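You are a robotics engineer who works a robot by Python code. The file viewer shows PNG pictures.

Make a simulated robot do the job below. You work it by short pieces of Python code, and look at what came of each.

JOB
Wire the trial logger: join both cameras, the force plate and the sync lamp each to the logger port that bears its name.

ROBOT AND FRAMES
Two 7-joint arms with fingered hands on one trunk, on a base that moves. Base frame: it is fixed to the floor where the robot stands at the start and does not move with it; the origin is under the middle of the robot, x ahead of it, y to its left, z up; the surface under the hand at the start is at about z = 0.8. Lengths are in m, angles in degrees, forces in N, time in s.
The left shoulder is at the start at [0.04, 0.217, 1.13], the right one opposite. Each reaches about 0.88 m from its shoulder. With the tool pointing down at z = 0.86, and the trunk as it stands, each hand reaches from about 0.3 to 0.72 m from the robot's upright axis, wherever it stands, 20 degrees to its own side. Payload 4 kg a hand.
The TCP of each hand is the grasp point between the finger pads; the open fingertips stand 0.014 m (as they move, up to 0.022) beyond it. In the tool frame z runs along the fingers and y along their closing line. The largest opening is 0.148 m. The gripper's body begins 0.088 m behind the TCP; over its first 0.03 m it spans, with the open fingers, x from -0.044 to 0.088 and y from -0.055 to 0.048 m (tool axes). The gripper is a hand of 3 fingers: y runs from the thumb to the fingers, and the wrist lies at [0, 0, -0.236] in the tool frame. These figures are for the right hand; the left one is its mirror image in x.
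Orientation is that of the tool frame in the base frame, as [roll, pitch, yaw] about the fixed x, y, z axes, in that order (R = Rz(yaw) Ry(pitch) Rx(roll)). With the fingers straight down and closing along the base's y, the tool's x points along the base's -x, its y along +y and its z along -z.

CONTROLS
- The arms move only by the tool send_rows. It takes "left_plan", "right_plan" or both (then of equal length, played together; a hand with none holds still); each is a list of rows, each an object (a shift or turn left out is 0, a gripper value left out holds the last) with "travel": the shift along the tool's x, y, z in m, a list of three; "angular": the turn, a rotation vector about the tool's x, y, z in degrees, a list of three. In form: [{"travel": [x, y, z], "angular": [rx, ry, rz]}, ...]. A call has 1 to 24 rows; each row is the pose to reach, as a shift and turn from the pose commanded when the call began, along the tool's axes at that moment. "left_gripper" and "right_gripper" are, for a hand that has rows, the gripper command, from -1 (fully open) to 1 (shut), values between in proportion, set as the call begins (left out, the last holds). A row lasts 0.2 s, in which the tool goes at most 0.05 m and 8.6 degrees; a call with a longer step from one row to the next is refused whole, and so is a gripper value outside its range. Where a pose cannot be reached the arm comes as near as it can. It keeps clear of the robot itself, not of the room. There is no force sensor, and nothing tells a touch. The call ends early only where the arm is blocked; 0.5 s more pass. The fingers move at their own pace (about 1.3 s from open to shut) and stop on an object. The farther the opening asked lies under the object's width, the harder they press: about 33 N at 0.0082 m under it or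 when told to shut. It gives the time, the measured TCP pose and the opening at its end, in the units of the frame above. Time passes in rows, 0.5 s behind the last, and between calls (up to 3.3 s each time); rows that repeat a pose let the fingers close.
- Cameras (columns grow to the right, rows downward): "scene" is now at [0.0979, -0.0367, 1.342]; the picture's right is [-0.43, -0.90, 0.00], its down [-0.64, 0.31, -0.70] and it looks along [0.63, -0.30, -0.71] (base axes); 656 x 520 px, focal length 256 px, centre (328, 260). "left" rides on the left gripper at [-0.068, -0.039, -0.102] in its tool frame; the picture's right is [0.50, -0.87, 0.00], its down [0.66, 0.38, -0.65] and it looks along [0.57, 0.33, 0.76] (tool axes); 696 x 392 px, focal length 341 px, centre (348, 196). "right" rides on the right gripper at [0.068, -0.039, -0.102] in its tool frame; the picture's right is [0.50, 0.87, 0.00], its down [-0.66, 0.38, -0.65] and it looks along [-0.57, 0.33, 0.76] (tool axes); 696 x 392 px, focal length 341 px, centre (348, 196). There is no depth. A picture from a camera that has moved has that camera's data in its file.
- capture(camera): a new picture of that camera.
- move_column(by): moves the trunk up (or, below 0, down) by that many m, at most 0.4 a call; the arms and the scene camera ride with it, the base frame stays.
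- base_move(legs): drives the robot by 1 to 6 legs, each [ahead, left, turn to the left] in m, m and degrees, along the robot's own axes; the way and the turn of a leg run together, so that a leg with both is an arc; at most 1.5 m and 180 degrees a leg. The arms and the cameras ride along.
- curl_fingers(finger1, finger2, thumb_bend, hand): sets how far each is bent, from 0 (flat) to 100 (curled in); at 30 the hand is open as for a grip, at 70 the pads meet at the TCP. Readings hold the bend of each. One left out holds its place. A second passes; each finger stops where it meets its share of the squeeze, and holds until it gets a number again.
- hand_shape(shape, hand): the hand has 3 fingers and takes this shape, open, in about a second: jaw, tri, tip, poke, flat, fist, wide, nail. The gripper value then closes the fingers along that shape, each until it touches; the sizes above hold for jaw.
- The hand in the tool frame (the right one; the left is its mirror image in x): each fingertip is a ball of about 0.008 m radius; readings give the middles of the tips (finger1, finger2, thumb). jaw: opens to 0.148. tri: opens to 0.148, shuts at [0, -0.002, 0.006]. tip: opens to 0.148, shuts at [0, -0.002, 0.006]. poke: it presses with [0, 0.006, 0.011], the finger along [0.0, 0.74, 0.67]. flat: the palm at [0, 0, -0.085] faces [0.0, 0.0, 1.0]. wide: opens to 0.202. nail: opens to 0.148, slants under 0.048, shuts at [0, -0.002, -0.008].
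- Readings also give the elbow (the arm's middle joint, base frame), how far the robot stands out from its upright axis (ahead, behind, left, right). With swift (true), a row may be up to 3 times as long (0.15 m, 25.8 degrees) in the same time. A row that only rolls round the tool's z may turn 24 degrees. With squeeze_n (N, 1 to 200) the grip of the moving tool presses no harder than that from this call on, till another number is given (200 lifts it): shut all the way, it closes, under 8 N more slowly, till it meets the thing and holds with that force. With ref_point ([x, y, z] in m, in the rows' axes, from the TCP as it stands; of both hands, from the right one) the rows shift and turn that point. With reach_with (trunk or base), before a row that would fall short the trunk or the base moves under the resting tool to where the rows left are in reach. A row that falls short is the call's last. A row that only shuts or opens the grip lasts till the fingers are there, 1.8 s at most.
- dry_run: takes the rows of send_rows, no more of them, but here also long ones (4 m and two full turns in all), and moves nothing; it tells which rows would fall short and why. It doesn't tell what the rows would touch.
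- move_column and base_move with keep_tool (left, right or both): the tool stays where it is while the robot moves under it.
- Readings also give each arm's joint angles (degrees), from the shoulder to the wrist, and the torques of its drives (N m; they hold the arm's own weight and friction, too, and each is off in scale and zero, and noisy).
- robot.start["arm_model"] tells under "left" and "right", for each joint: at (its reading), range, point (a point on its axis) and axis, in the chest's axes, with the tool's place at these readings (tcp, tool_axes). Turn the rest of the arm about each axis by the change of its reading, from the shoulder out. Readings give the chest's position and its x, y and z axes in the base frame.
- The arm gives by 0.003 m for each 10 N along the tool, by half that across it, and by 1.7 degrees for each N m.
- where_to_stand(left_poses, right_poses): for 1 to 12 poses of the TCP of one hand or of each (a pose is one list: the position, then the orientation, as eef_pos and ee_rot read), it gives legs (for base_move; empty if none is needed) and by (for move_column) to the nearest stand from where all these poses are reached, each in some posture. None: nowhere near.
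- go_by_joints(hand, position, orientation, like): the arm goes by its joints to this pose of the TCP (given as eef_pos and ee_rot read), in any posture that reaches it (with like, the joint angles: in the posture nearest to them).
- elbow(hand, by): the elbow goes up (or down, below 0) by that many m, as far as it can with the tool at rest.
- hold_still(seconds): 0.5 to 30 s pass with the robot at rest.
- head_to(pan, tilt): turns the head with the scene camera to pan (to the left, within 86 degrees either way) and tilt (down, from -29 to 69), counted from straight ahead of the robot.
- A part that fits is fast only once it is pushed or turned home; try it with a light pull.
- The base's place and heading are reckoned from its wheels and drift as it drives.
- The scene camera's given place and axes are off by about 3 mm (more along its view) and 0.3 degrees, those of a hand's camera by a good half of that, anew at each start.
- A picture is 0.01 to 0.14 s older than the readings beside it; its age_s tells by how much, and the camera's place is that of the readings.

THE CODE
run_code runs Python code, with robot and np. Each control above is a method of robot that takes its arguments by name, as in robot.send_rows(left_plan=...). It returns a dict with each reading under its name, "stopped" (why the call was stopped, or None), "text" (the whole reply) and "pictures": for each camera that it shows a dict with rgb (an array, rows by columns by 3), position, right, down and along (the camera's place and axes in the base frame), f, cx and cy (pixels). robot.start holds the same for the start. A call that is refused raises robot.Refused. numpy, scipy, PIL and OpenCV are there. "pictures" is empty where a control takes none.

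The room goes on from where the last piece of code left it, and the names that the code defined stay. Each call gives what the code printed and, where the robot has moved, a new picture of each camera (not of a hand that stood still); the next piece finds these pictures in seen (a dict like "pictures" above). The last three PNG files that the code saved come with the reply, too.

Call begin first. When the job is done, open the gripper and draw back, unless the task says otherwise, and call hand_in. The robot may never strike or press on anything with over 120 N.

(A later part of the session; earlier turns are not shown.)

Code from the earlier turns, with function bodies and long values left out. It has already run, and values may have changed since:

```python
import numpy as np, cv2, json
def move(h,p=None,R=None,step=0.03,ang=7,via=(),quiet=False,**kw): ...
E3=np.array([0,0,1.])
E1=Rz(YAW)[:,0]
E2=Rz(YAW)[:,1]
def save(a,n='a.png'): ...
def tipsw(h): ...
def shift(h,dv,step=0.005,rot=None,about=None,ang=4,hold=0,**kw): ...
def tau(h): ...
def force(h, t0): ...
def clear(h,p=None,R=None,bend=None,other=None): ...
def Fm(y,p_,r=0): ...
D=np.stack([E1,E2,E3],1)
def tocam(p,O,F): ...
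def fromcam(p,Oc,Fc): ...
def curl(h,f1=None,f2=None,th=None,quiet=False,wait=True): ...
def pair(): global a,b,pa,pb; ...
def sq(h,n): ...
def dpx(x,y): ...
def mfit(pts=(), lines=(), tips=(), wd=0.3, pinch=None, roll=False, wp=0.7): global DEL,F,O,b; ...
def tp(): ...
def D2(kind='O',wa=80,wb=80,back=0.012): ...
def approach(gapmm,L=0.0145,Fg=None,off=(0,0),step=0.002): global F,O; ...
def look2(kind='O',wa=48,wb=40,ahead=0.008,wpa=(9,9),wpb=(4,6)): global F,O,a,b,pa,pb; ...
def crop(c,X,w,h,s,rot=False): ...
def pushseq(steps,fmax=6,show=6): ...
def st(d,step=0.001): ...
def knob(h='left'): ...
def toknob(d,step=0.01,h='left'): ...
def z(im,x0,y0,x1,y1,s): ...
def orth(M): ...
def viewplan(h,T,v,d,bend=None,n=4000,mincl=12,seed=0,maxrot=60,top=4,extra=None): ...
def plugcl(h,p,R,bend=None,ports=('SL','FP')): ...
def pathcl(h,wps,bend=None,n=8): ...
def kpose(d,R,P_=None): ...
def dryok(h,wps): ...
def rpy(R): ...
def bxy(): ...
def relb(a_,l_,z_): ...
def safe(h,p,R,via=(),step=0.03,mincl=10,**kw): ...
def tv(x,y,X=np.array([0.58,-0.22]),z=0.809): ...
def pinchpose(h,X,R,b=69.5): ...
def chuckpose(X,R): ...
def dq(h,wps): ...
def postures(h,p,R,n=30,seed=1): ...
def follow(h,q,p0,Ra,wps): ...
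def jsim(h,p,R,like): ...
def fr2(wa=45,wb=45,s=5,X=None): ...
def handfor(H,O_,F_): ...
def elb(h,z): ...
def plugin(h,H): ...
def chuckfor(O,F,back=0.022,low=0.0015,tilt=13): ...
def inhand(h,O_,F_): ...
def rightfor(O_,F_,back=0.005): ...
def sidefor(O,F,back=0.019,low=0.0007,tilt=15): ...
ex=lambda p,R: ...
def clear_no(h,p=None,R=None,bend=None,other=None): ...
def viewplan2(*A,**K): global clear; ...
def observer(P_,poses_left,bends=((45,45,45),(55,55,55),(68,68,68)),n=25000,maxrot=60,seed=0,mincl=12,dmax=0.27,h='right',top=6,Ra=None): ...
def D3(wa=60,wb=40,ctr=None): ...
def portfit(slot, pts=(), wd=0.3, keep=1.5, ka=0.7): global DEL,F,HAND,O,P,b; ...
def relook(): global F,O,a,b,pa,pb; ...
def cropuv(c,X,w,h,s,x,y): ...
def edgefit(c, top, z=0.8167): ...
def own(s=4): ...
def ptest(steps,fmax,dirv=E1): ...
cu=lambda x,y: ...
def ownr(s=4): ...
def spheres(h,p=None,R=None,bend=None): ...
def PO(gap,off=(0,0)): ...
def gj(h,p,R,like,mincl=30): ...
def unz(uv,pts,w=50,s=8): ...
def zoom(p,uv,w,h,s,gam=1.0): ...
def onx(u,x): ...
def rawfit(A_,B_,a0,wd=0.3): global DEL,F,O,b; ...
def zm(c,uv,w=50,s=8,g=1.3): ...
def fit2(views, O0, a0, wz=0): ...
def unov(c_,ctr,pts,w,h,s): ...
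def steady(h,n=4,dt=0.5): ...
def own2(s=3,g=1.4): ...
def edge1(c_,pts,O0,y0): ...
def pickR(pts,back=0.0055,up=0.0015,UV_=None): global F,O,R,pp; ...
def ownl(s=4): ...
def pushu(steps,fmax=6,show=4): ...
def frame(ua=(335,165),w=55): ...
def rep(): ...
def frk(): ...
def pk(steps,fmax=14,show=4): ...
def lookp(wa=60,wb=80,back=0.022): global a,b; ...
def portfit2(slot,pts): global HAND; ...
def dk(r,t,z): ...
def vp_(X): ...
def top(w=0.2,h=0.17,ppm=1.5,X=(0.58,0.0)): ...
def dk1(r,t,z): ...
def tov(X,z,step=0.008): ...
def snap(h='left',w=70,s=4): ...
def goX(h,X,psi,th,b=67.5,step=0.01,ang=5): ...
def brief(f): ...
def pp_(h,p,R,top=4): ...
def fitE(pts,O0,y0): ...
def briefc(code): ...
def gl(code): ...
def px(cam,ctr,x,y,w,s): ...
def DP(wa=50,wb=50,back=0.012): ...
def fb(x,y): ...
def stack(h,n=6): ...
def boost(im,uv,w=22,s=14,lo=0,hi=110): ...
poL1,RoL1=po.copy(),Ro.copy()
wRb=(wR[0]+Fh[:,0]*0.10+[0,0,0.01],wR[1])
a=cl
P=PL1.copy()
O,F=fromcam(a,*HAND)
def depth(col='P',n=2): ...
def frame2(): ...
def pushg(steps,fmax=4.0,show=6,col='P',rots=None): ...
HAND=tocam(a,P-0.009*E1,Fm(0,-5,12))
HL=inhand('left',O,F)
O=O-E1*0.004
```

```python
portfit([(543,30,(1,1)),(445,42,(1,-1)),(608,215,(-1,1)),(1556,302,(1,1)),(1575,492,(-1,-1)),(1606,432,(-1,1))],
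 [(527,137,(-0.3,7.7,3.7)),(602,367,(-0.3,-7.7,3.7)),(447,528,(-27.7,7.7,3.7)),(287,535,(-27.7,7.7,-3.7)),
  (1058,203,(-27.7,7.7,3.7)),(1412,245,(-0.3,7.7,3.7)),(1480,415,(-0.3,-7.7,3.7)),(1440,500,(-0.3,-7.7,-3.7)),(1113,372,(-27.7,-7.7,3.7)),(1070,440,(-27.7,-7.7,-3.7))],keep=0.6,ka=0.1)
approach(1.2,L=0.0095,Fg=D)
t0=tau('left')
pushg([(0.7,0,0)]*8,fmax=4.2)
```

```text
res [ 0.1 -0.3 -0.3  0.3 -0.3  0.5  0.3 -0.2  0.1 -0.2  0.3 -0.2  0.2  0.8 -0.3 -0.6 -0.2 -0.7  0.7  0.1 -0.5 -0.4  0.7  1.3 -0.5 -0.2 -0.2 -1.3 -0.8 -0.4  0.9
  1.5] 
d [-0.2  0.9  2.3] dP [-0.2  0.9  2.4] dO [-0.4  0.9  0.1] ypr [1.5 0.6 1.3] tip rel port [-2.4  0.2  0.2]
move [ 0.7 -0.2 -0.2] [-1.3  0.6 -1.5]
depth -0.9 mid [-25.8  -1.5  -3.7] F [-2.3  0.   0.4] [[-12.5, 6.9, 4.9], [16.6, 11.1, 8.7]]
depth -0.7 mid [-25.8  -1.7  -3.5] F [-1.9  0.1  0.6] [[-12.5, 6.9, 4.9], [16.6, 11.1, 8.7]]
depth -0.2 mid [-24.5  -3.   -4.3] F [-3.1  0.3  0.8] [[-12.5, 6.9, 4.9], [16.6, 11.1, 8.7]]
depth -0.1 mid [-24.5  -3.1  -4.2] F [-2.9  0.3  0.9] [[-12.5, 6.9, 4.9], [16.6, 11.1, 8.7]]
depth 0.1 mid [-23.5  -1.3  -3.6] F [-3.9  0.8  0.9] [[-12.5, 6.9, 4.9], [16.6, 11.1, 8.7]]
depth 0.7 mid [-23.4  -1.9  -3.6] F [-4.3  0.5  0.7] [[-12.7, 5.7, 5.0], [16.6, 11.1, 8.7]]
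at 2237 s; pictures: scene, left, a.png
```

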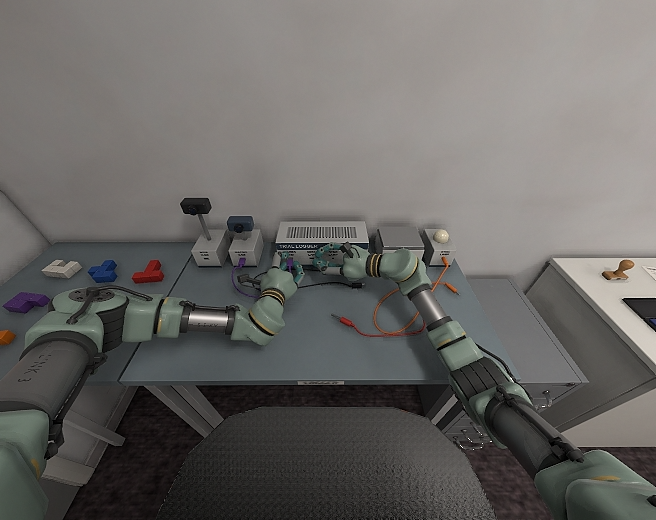

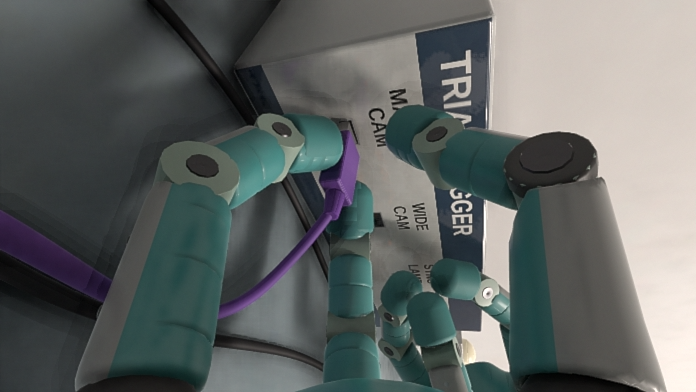

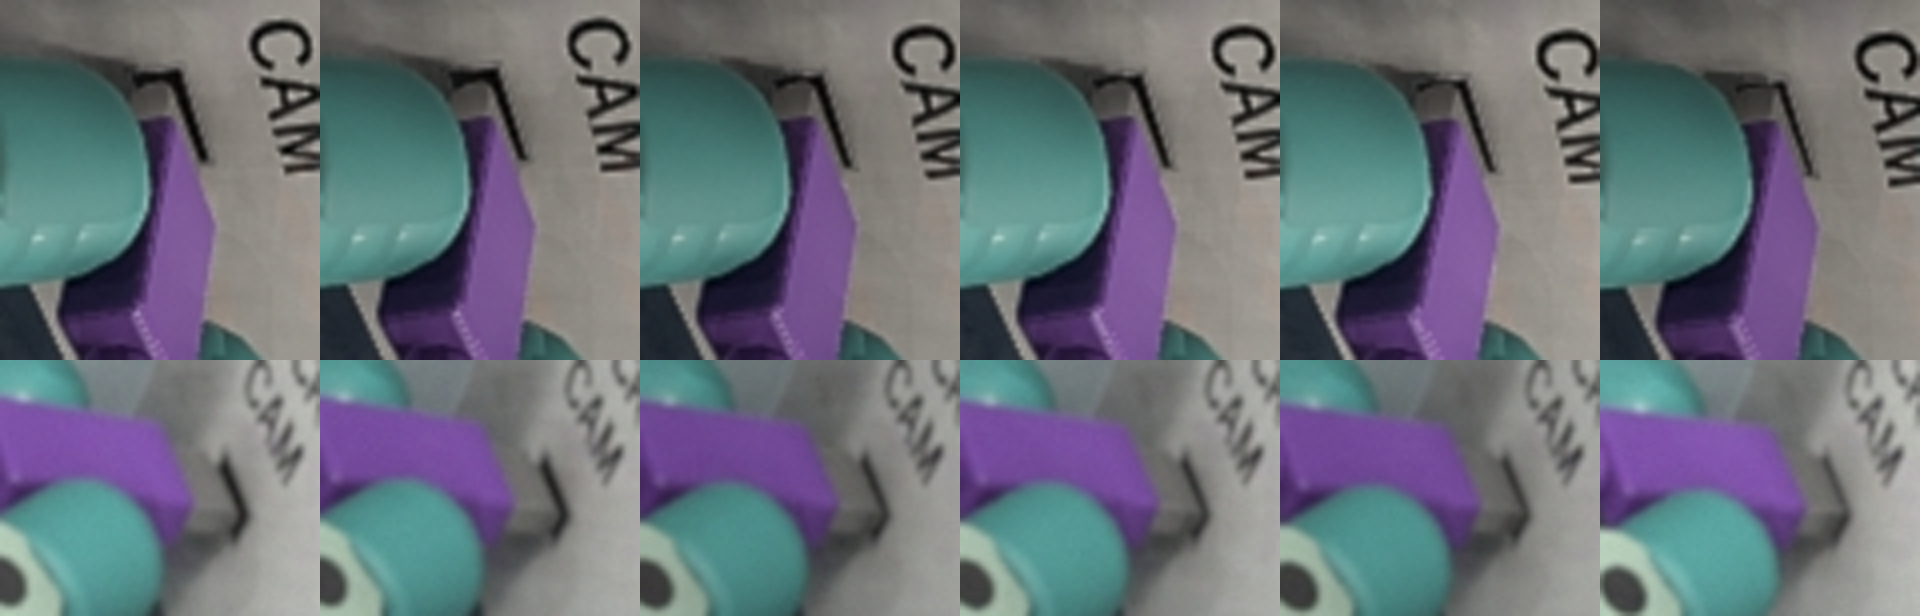

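```python
pushg([(0,0.3,0.8),(0,0,0.5),(0.5,0,0),(0.5,0,0),(0.5,0,0)],fmax=5.5)
```

```text
depth 0.7 mid [-23.6  -1.7  -3.6] F [-2.8 -0.1  0.6] [[-12.7, 5.7, 5.0], [16.6, 11.1, 8.7]]
depth 1.1 mid [-22.1  -0.6  -2.8] F [-4.4  0.   0.8] [[-12.7, 5.7, 5.0], [16.6, 11.1, 8.7]]
depth 1.4 mid [-21.8  -1.   -2.4] F [-4.9 -0.2  0.6] [[-12.7, 5.7, 5.0], [16.6, 11.1, 8.7]]
depth 1.5 mid [-21.2  -1.9  -3.1] F [-3.6  0.3  0.5] [[-12.7, 5.7, 5.0], [16.6, 11.1, 8.7]]
depth 1.4 mid [-21.   -1.7  -3.6] F [-3.9 -0.   0.3] [[-12.7, 5.7, 5.0], [16.6, 11.1, 8.7]]
at 2239 s; pictures: scene, a.png
```

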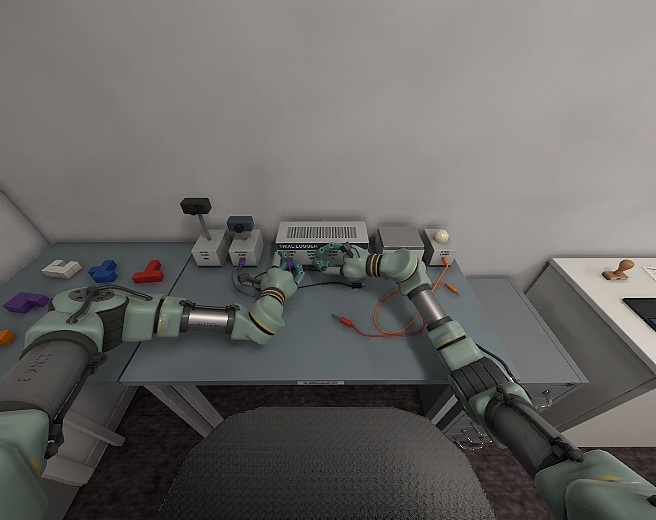

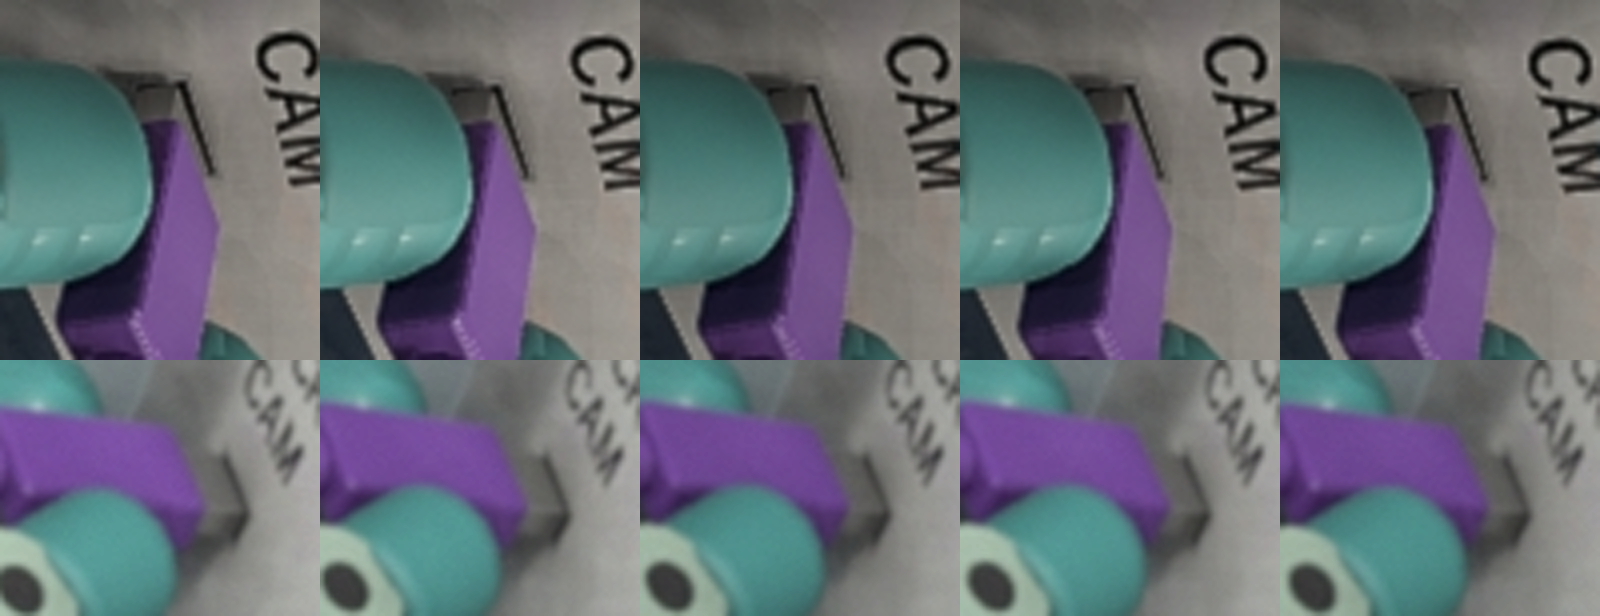

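```python
shift('left',-E1*0.007,step=0.002)
steady('left',2)
relook(); DP(wa=55,wb=58,back=0.022)
```

```text
left tips [[-12.7, 5.7, 5.0], [16.6, 11.1, 8.7], [0.1, -23.5, 6.2]] swing [0. 0. 0.]
tip rel port [-3.  -0.9 -1.4] [ 0.4 -0.2  0.2]
at 2242 s; pictures: scene, left, a.png
```

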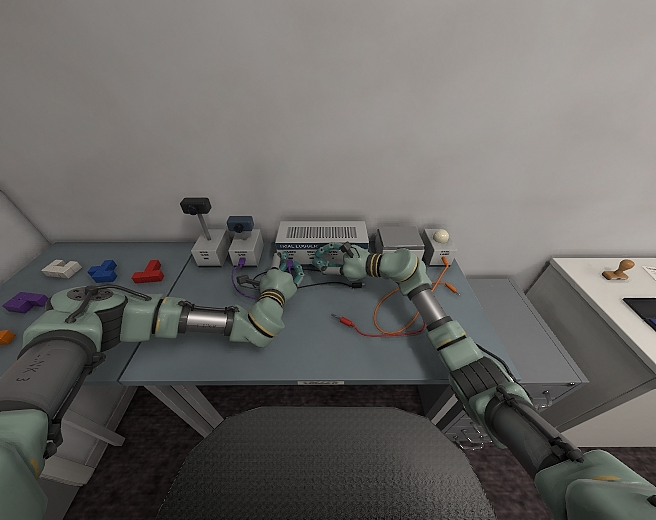

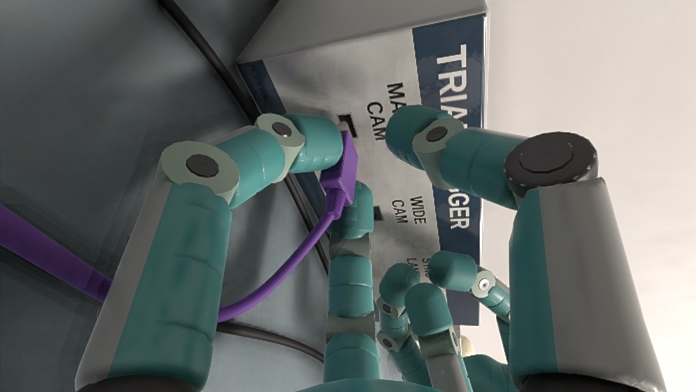

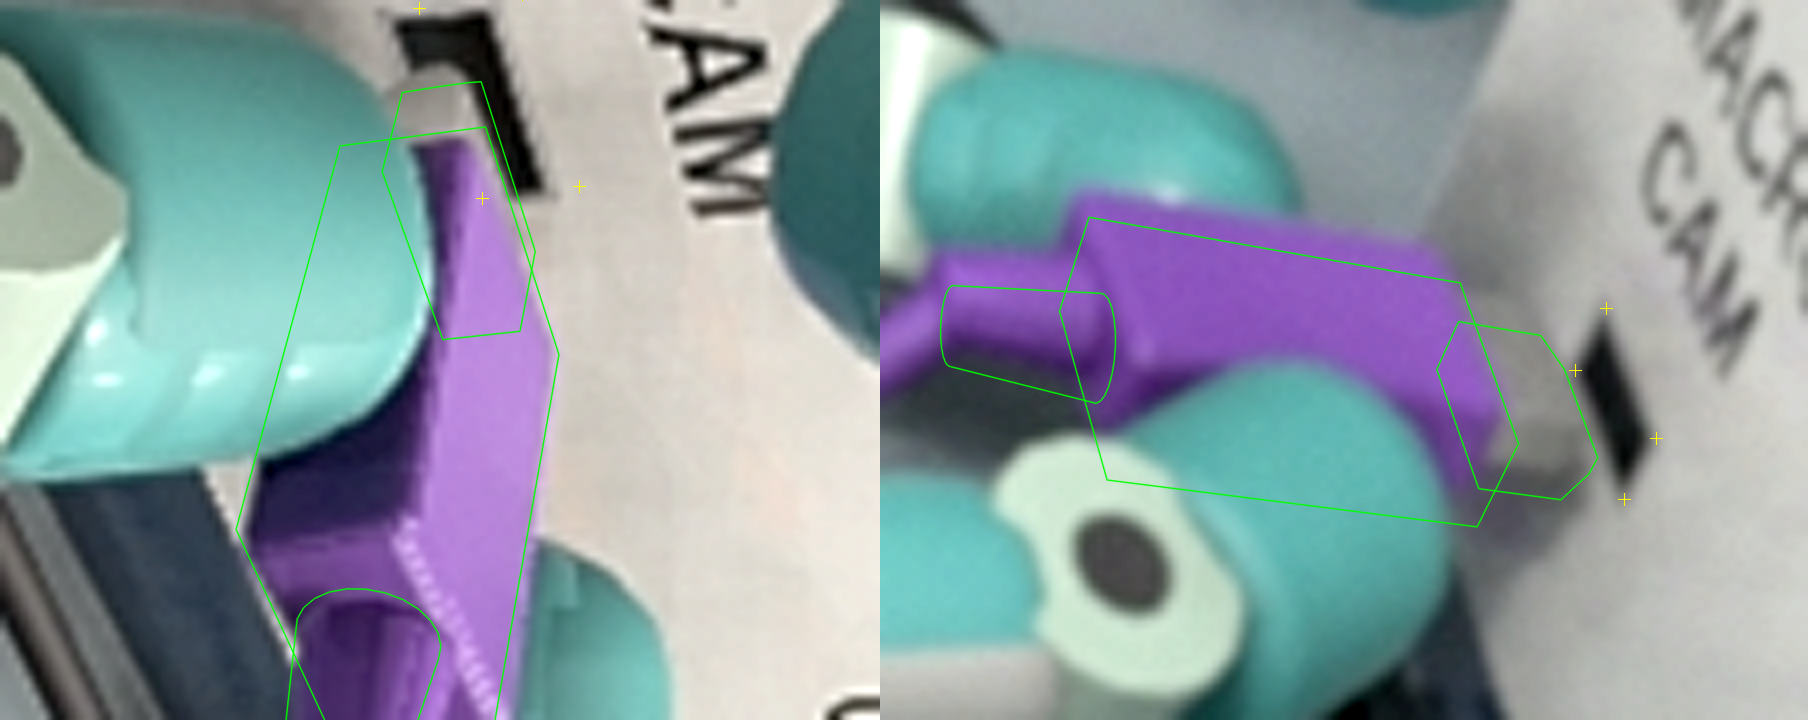

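```python
O,F=fromcam(a,*HAND); O=O-E1*0.001
HL=inhand('left',O,F)
move('right',poL1-0.04*E1-0.03*E2+[0,0,0.03],RoL1,step=0.02,quiet=True)
curl('right',57,57,33,quiet=True)
move('right',wRb[0]+E2*0.01,wRb[1],step=0.02)
Os=np.array([0.592,-0.133,0.8062]); Fs=Fm(3,-19,0)
wl=[handfor(HL,PO(40,(-5,0)),Fm(1,-6,0)),handfor(HL,Os+[0.004,0,0.016],Fs),handfor(HL,Os+[0,0,0.004],Fs)]
print(dq('left',wl),pathcl('left',wl,bend=(65,65,62)))
for w_ in wl: move('left',*w_,step=0.006,ang=2)
O,F=plugin('left',HL); DEL=np.zeros(3)
pair(); D2('U',wa=60,wb=45,back=0.016); tp(); print(tipsw('left'))
```

```text
right at [ 0.5808 -0.2534  0.9199] err mm [-0.2  1.   0.8] deg [0.4 0.1 0.4] q [27.2, 16.6, -15.5, 88.6, -96.0, 63.6, -171.7]
ok {'desk': -8, 'L1': 23, 'other': 56}
left at [ 0.6299 -0.1098  0.8516] err mm [0.3 0.5 1.3] deg [-0.2  0.1 -0.3] q [68.8, 33.2, -105.7, 111.2, 10.9, -89.8, -31.9]
left at [ 0.5786 -0.1271  0.8331] err mm [-1.2  0.5 -1. ] deg [ 0.2  0.  -0. ] q [67.5, 30.7, -101.1, 118.8, 31.4, -101.8, -32.5]
left at [ 0.5771 -0.1276  0.8235] err mm [ 1.3 -0.   1.4] deg [ 0.3 -0.1 -0.1] q [66.5, 30.3, -101.7, 117.9, 29.9, -101.4, -32.3]
right tips [[-35.3, -122.8, 133.6], [-17.0, -120.6, 79.3], [-112.3, -80.8, 80.5]] 
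left tips [[-14.6, 14.8, -2.4], [-13.9, -15.0, -1.9], [-8.8, 10.0, 26.8]]
[[ 0.5793 -0.1177  0.8141]
 [ 0.579  -0.1474  0.8142]
 [ 0.5941 -0.1232  0.8399]]
at 2253 s; pictures: scene, right, left, a.png
```

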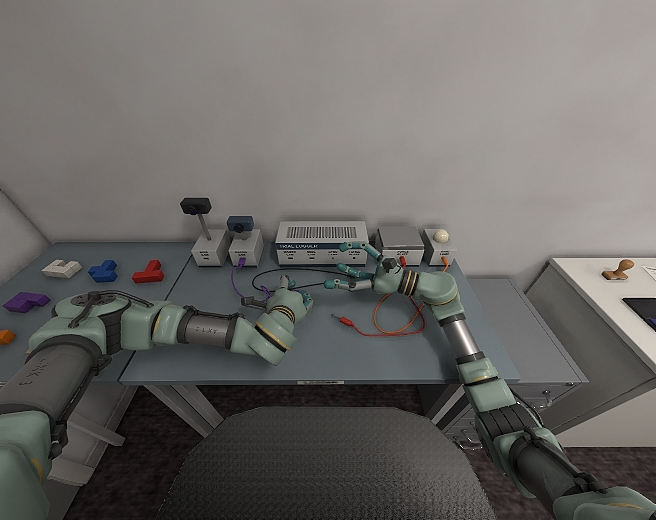

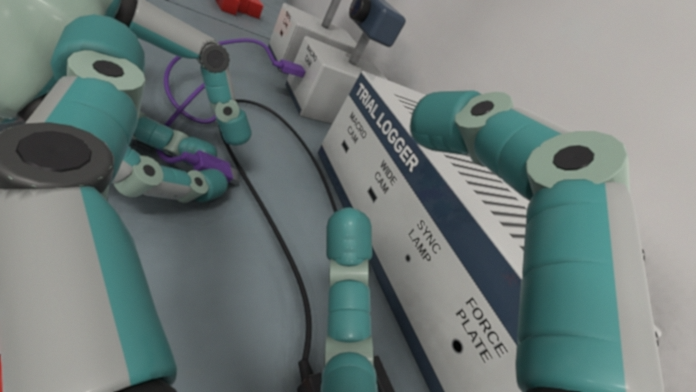

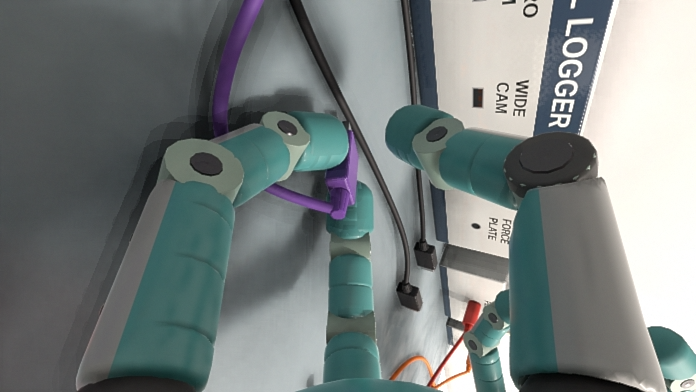

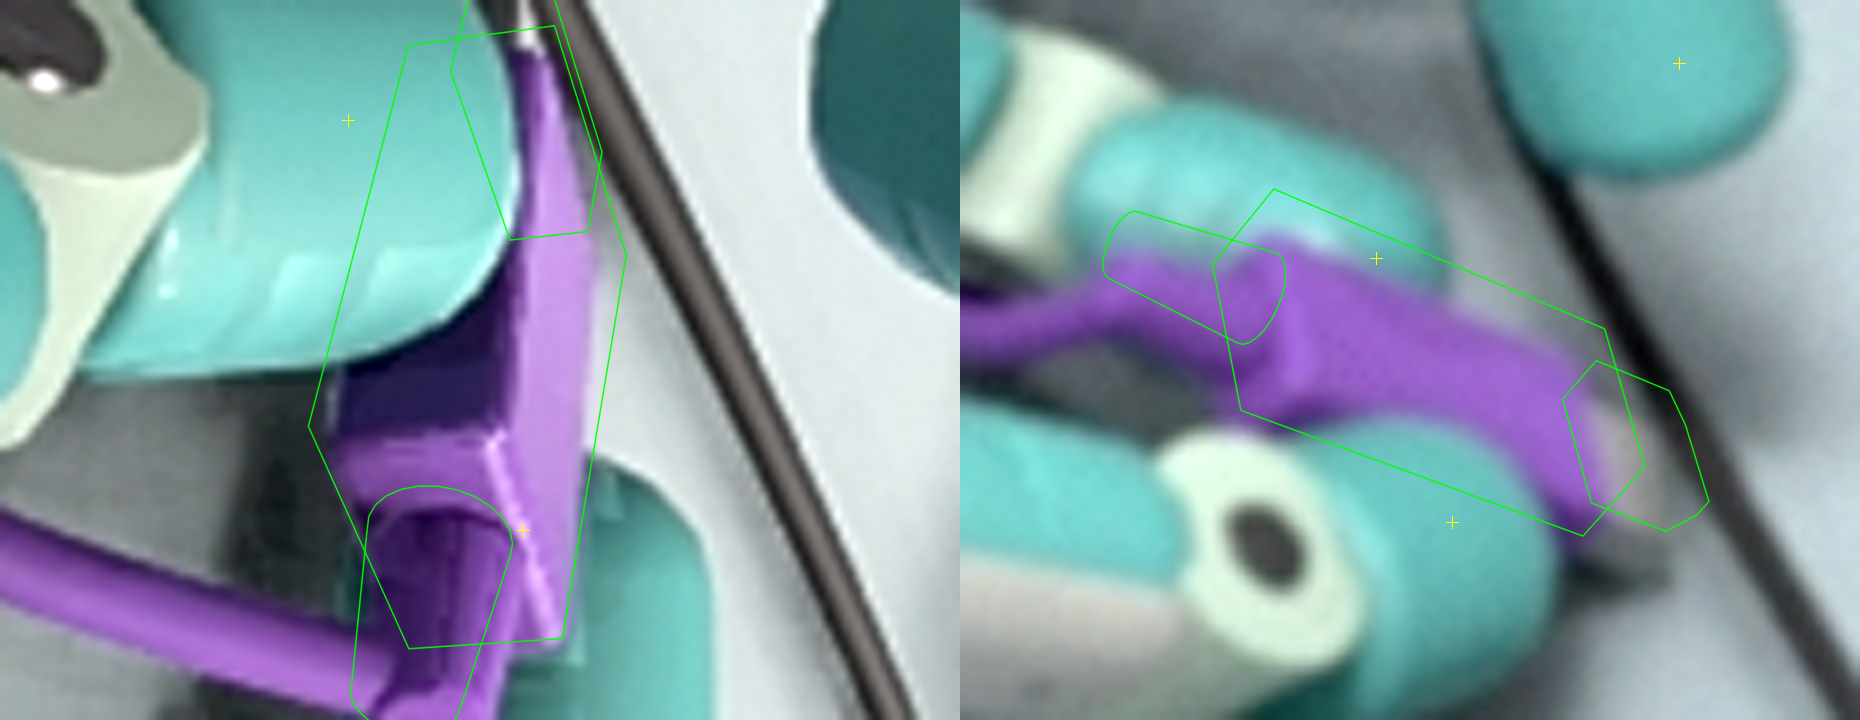

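```python
curl('left',63.5,63.5,None); curl('left',60,60,60)
shift('left',E3*0.012,step=0.004)
pl,Rl=sidefor(Os,Fs,0.020,0.0,20)
move('left',pl+[0,0,0.012],Rl,step=0.006,ang=3)
O,F=Os.copy(),Fs.copy()
pair(); D2('U',wa=60,wb=45,back=0.016); tp()
```

```text
bend [67.0, 63.0, 62.0] tips [[-14.1, 5.4, 3.7], [17.8, 11.0, 5.6], [0.1, -23.5, 6.2]]
bend [68.0, 60.0, 60.0] tips [[-13.7, 4.9, 3.2], [22.1, 13.1, 5.7], [0.3, -26.9, 5.5]]
left at [ 0.5757 -0.1335  0.837 ] err mm [ 1.5 -1.2  1.4] deg [-0.6 -0.2  0.2] q [73.9, 26.0, -101.0, 116.8, 52.7, -109.0, -42.7]
right tips [[-35.8, -123.6, 138.4], [-17.5, -121.2, 84.1], [-112.8, -81.3, 85.5]] 
left tips [[-23.8, 22.3, 8.5], [-24.2, -23.1, 9.4], [-10.9, -0.9, 46.8]]
at 2261 s; pictures: scene, left, a.png
```

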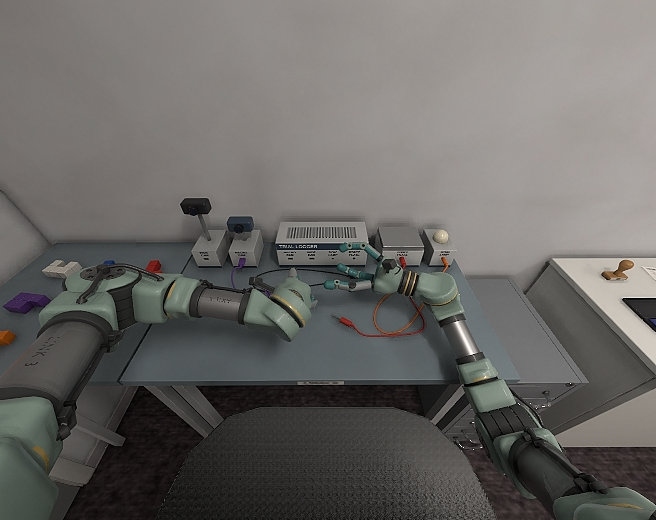

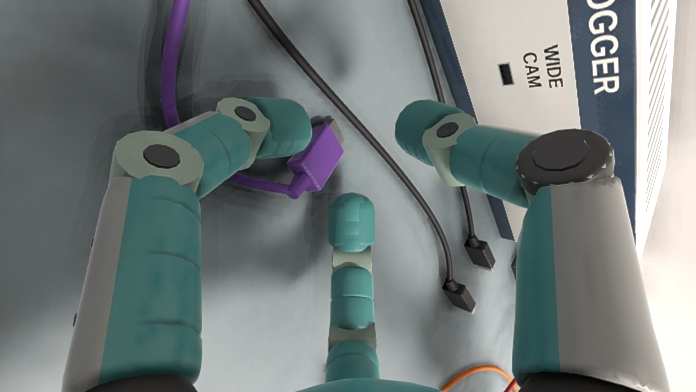

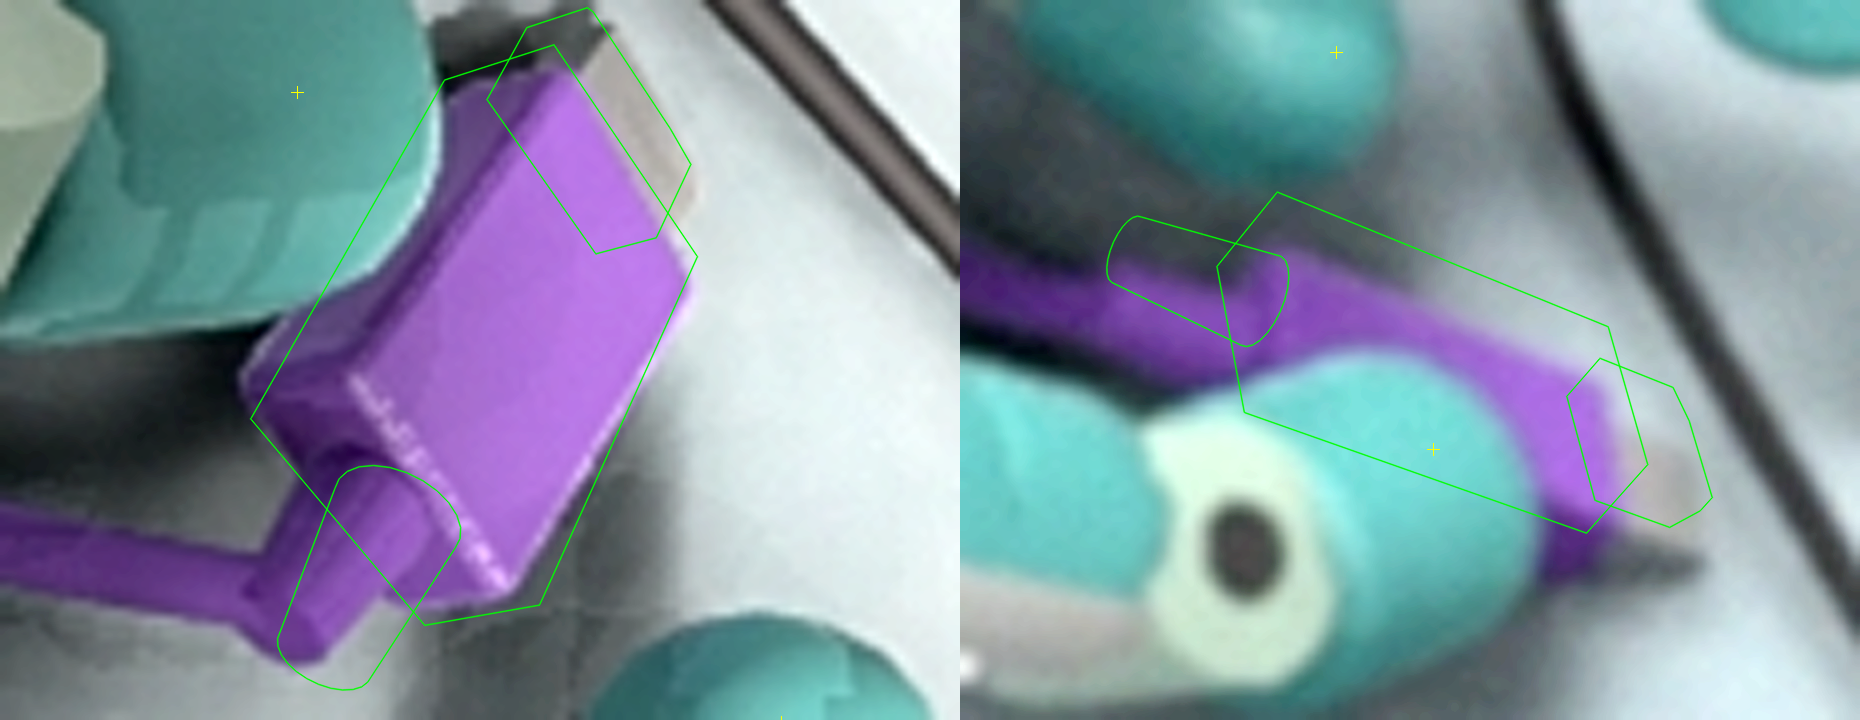

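```python
mfit(pts=[(572,70,(-0.3,7.7,3.7)),(695,285,(-0.3,-7.7,3.7)),(238,385,(-27.7,7.7,-3.7)),(350,377,(-27.7,7.7,3.7)),(510,590,(-27.7,-7.7,3.7)),
 (1287,243,(-27.7,7.7,3.7)),(1605,380,(-0.3,7.7,3.7)),(1622,520,(-0.3,-7.7,3.7)),(1570,588,(-0.3,-7.7,-3.7))],roll=True,wd=0.3)
pl,Rl=sidefor(O,F,0.0205,0.0,21)
print(clear('left',pl,Rl,bend=(63,63,62)))
curl('left',62,62,63)
t0=tau('left')
move('left',pl+[0,0,0.001],Rl,step=0.004); print(force('left',t0))
curl('left',63,63,63)
pair(); D2('U',wa=60,wb=45,back=0.016); tp()
```

```text
d [0.3 1.1 2.4] dO [ 0.2 -1.8 -0.7] ypr [ -2.7 -17.4  -0.6] res [-0.3 -0.1 -0.3  0.1  1.   0.6  0.4 -1.1 -0.9  0.6 -1.   0.2  0.3  0.7  0.5 -0.2  0.3 -0.8]
right tips [[-21.6, -120.4, 144.7], [-5.0, -117.4, 89.9], [-103.6, -86.7, 93.1]] 
left tips [[-26.3, 22.0, 9.3], [-22.3, -23.3, 11.1], [-10.2, 0.9, 47.7]]
{'desk': -2, 'L1': 95, 'other': 46}
bend [62.0, 62.0, 63.0] tips [[-20.4, 10.4, 5.6], [19.0, 11.0, 5.9], [0.3, -20.6, 5.7]]
left at [ 0.5727 -0.1304  0.8235] err mm [-1.2  1.8 -0.1] deg [0.5 0.1 0.1] q [73.7, 28.6, -103.6, 117.4, 45.7, -100.1, -49.5]
[-0.2113  0.1343  0.2753]
bend [63.0, 63.0, 63.0] tips [[-18.1, 10.0, 6.5], [18.0, 9.9, 6.6], [0.3, -20.6, 5.7]]
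right tips [[-21.6, -120.4, 144.6], [-5.0, -117.4, 89.8], [-103.6, -86.7, 93.0]] 
left tips [[-22.1, 19.6, -0.0], [-21.8, -16.5, -0.2], [-11.7, 1.1, 28.7]]
at 2266 s; pictures: scene, left, a.png
```

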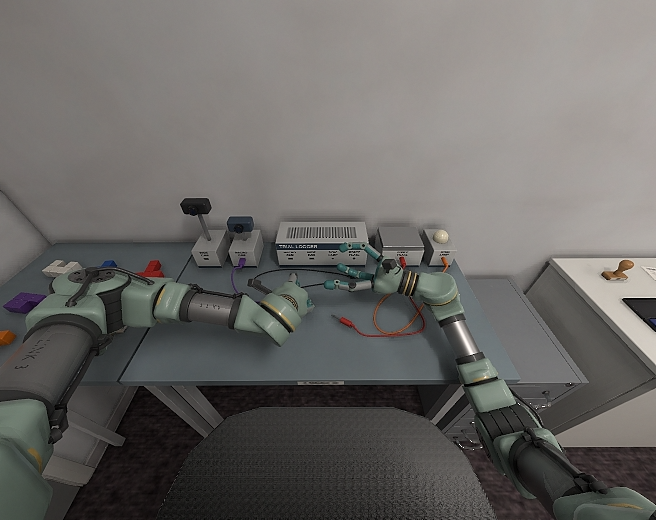

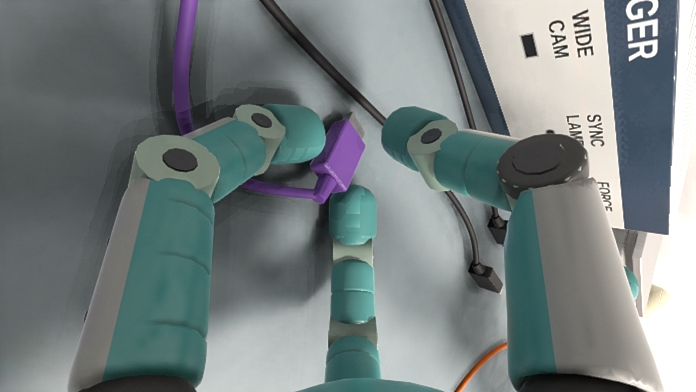

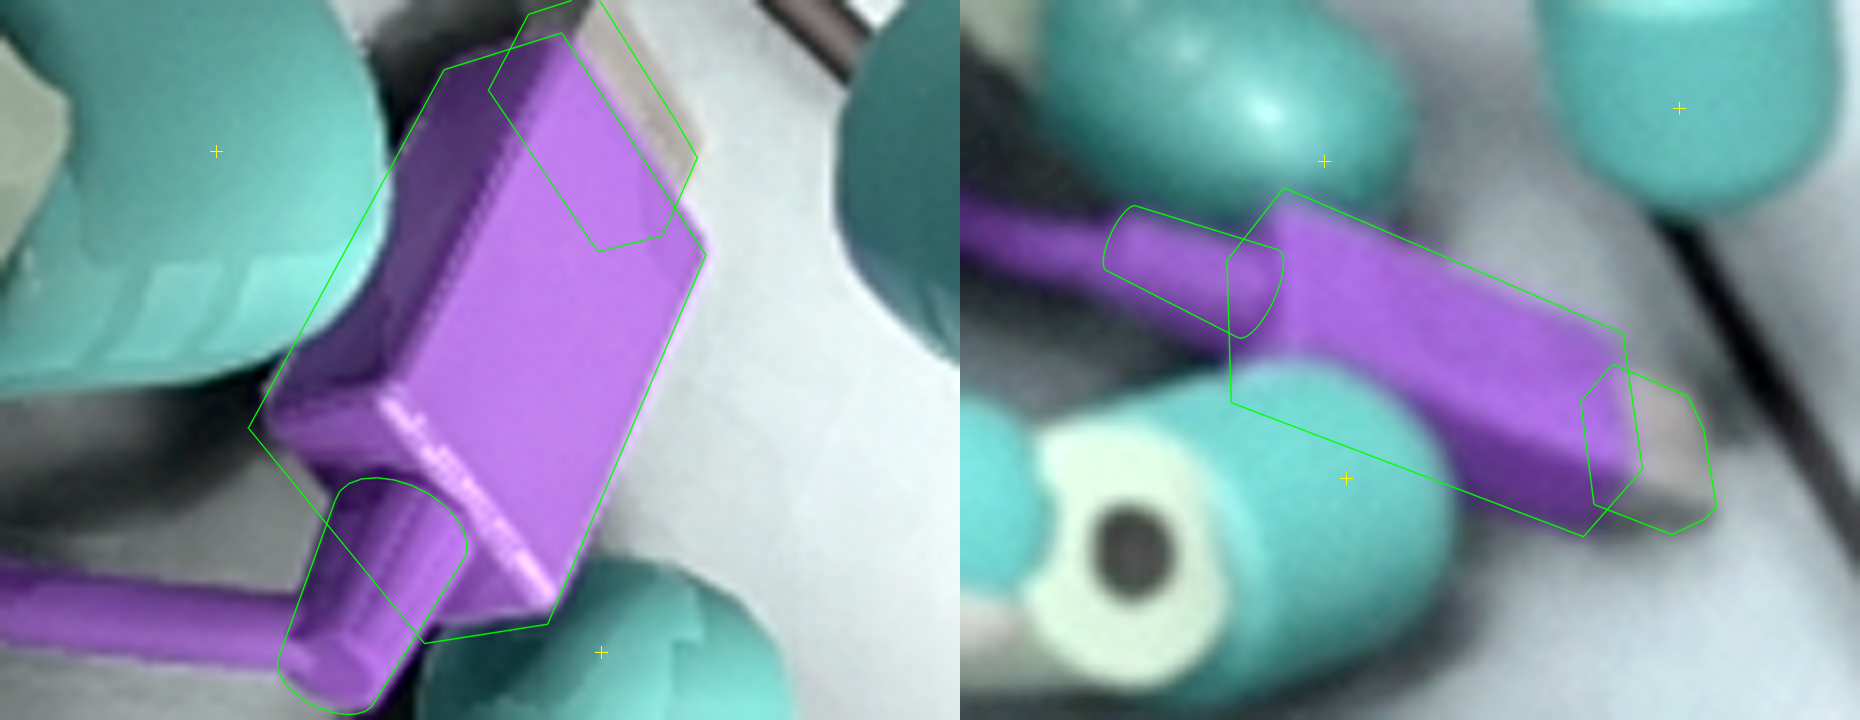

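```python
sq('left',60)
ims=[]
for n in (64.3,65.0,65.5,66.0):
    curl('left',n,n,None); s_=steady('left',3); ims.append(fr2(s=4))
    if s_>0.5: break
save(np.hstack(ims),'a.png')
```

```text
bend [64.0, 64.0, 63.0] tips [[-15.9, 8.6, 5.6], [17.0, 8.6, 5.8], [0.3, -20.6, 5.7]]
left tips [[-15.9, 8.6, 5.6], [17.0, 8.6, 5.8], [0.3, -20.6, 5.7]] swing [0. 0. 0.]
bend [65.0, 65.0, 63.0] tips [[-15.0, 9.3, 5.1], [15.3, 8.5, 5.9], [0.3, -20.6, 5.7]]
left tips [[-15.0, 9.3, 5.1], [15.3, 8.5, 5.9], [0.3, -20.6, 5.7]] swing [0. 0. 0.]
bend [64.0, 67.0, 63.0] tips [[-18.3, 9.8, 3.5], [11.9, 7.9, 3.7], [0.3, -20.6, 5.7]]
left tips [[-18.3, 9.8, 3.5], [11.9, 7.9, 3.7], [0.3, -20.6, 5.7]] swing [0. 0. 0.]
bend [66.0, 64.0, 63.0] tips [[-12.9, 9.9, 5.2], [18.1, 10.3, 5.1], [0.3, -20.6, 5.7]]
left tips [[-14.9, 10.0, 5.9], [14.4, 9.2, 3.2], [0.3, -20.6, 5.7]] swing [1.  2.9 0. ]
at 2280 s; pictures: scene, a.png
```

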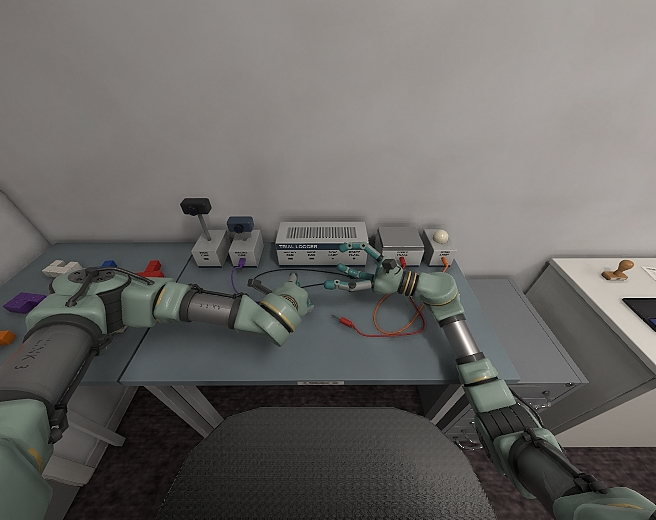

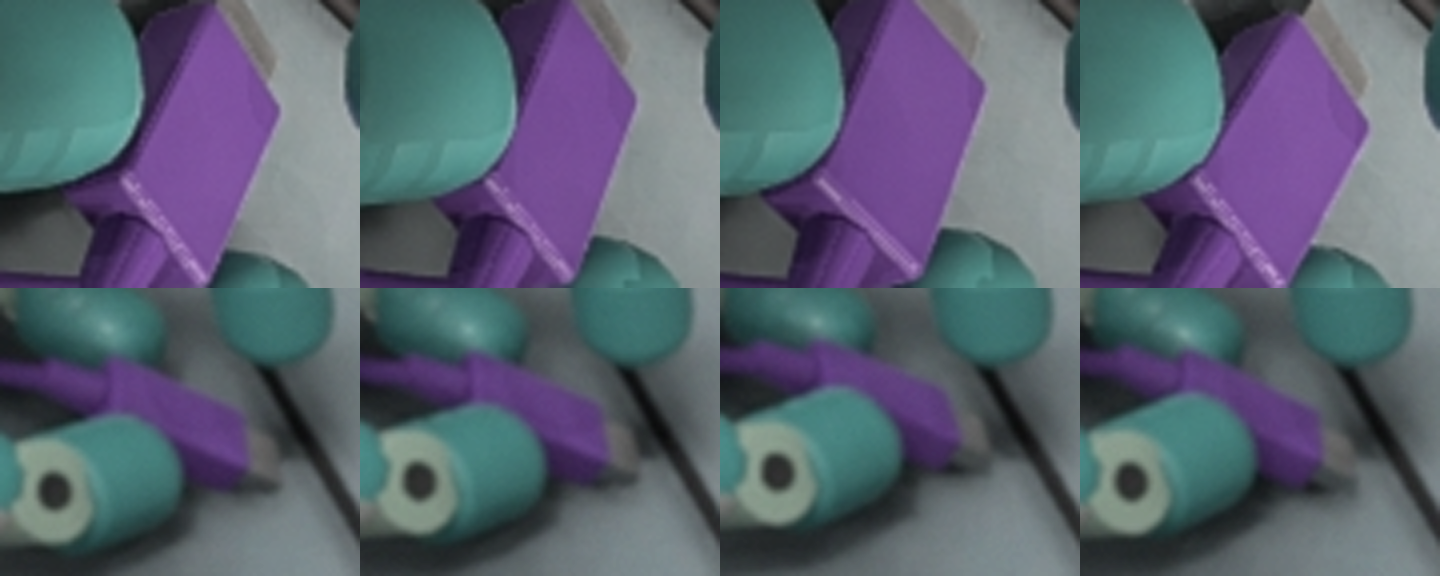

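```python
sq('left',8)
curl('left',63,63,63); curl('left',62,62,63)
pair(); D2('U',wa=60,wb=45,back=0.016); tp()
```

```text
bend [63.0, 63.0, 63.0] tips [[-18.6, 11.4, 6.1], [18.1, 10.8, 5.8], [0.3, -20.6, 5.7]]
bend [62.0, 62.0, 63.0] tips [[-19.8, 12.3, 6.4], [19.5, 11.6, 5.8], [0.3, -20.6, 5.7]]
right tips [[-21.6, -120.4, 144.6], [-5.0, -117.4, 89.8], [-103.6, -86.7, 93.0]] 
left tips [[-23.1, 21.4, -2.1], [-23.2, -17.9, -1.5], [-11.7, 1.2, 28.7]]
at 2285 s; pictures: scene, left, a.png
```

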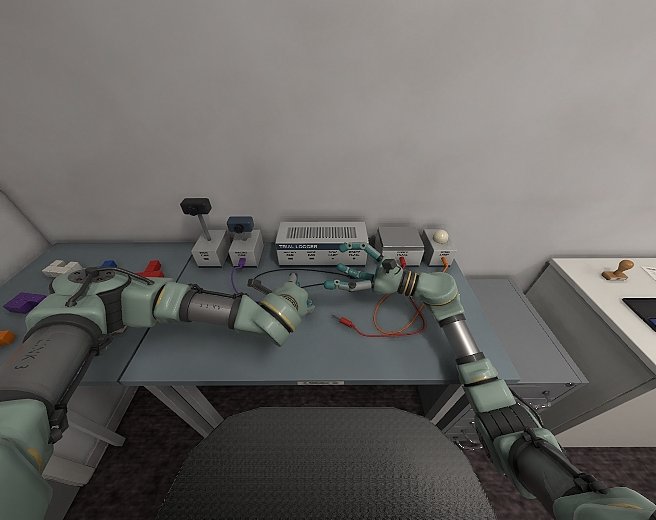

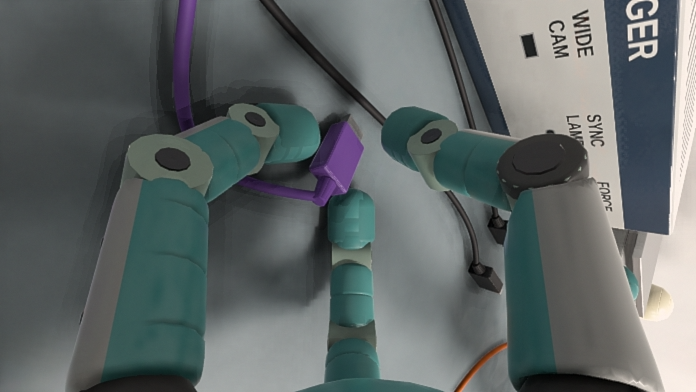

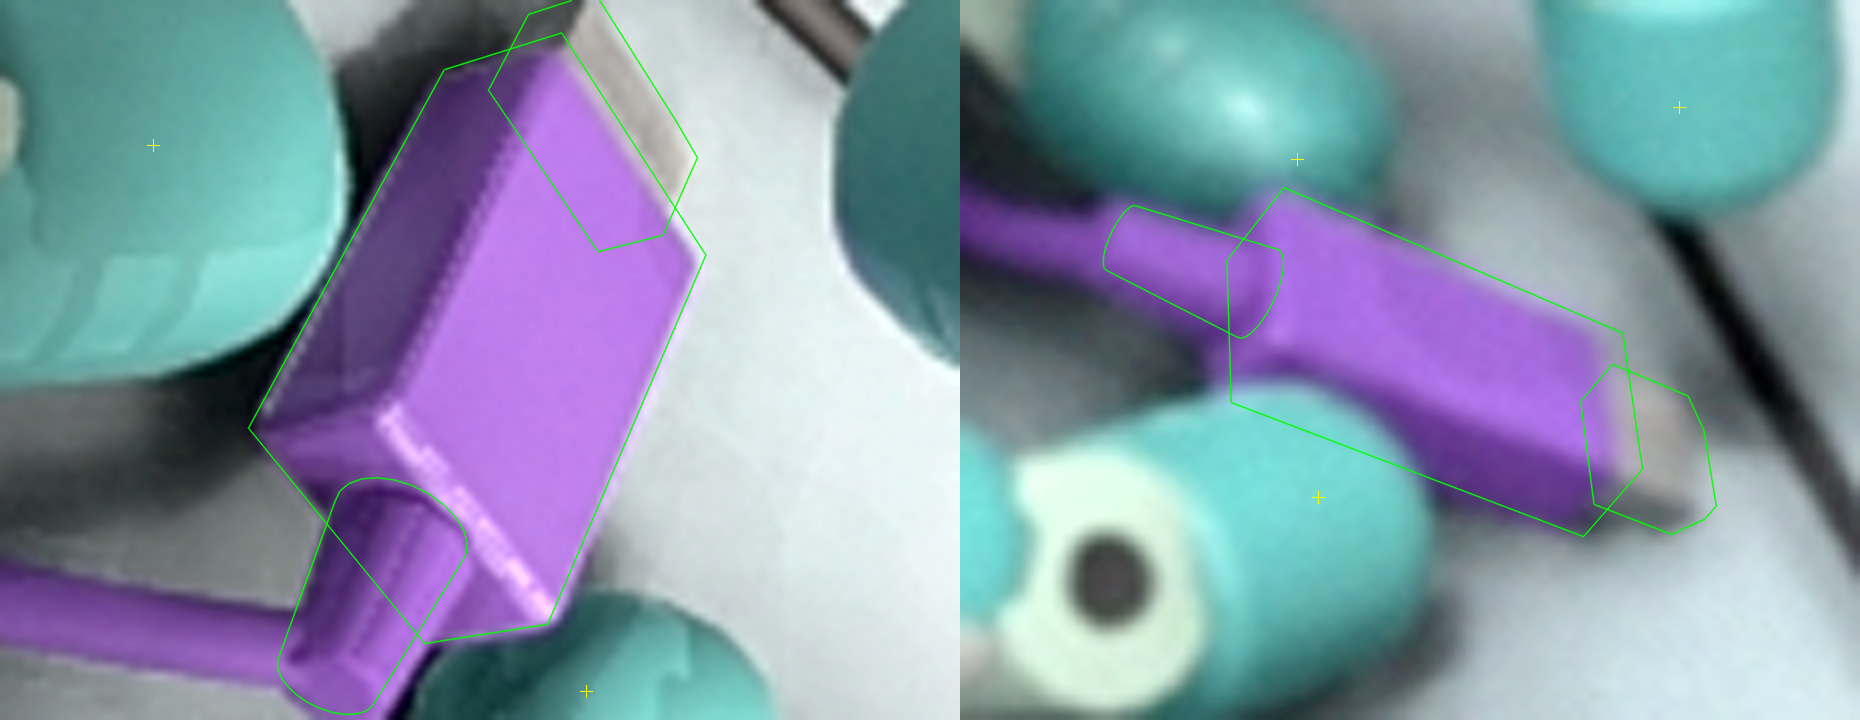

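```python
O=O-F[:,0]*0.001
shift('left',F@np.array([-2.5,-0.8,-0.7])*1e-3,step=0.002)
ims=[]
for n in (63.5,64.5,65.5,66.2):
    curl('left',n,n,None)
ims.append(fr2(s=4)); steady('left',2)
sq('left',10); curl('left',66.3,66.3,None); steady('left',5); ims.append(fr2(s=4))
save(np.hstack(ims),'b.png')
pair(); D2('U',wa=60,wb=45,back=0.016); tp()
```

```text
bend [63.0, 63.0, 63.0] tips [[-18.3, 10.1, 5.4], [17.9, 9.8, 6.0], [0.3, -20.6, 5.7]]
bend [64.0, 64.0, 63.0] tips [[-16.6, 10.1, 6.1], [15.5, 10.1, 6.1], [0.3, -20.6, 5.7]]
bend [65.0, 65.0, 63.0] tips [[-15.3, 7.2, 6.3], [14.4, 6.7, 5.7], [0.3, -20.6, 5.7]]
bend [63.0, 66.0, 63.0] tips [[-15.4, 11.5, 7.6], [13.6, 9.5, 6.1], [0.3, -20.6, 5.7]]
left tips [[-15.4, 11.5, 7.6], [13.6, 9.5, 6.1], [0.3, -20.6, 5.7]] swing [0. 0. 0.]
bend [65.0, 67.0, 63.0] tips [[-18.1, 4.7, 6.5], [11.8, 7.4, 6.3], [0.3, -20.6, 5.7]]
left tips [[-18.1, 4.7, 6.5], [11.8, 7.4, 6.3], [0.3, -20.6, 5.7]] swing [0. 0. 0.]
right tips [[-20.5, -120.3, 144.6], [-3.8, -117.5, 89.8], [-102.5, -86.7, 92.9]] 
left tips [[-22.1, 16.8, 5.1], [-23.2, -13.1, 2.5], [-13.7, -1.7, 28.9]]
at 2300 s; pictures: scene, left, b.png, a.png
```

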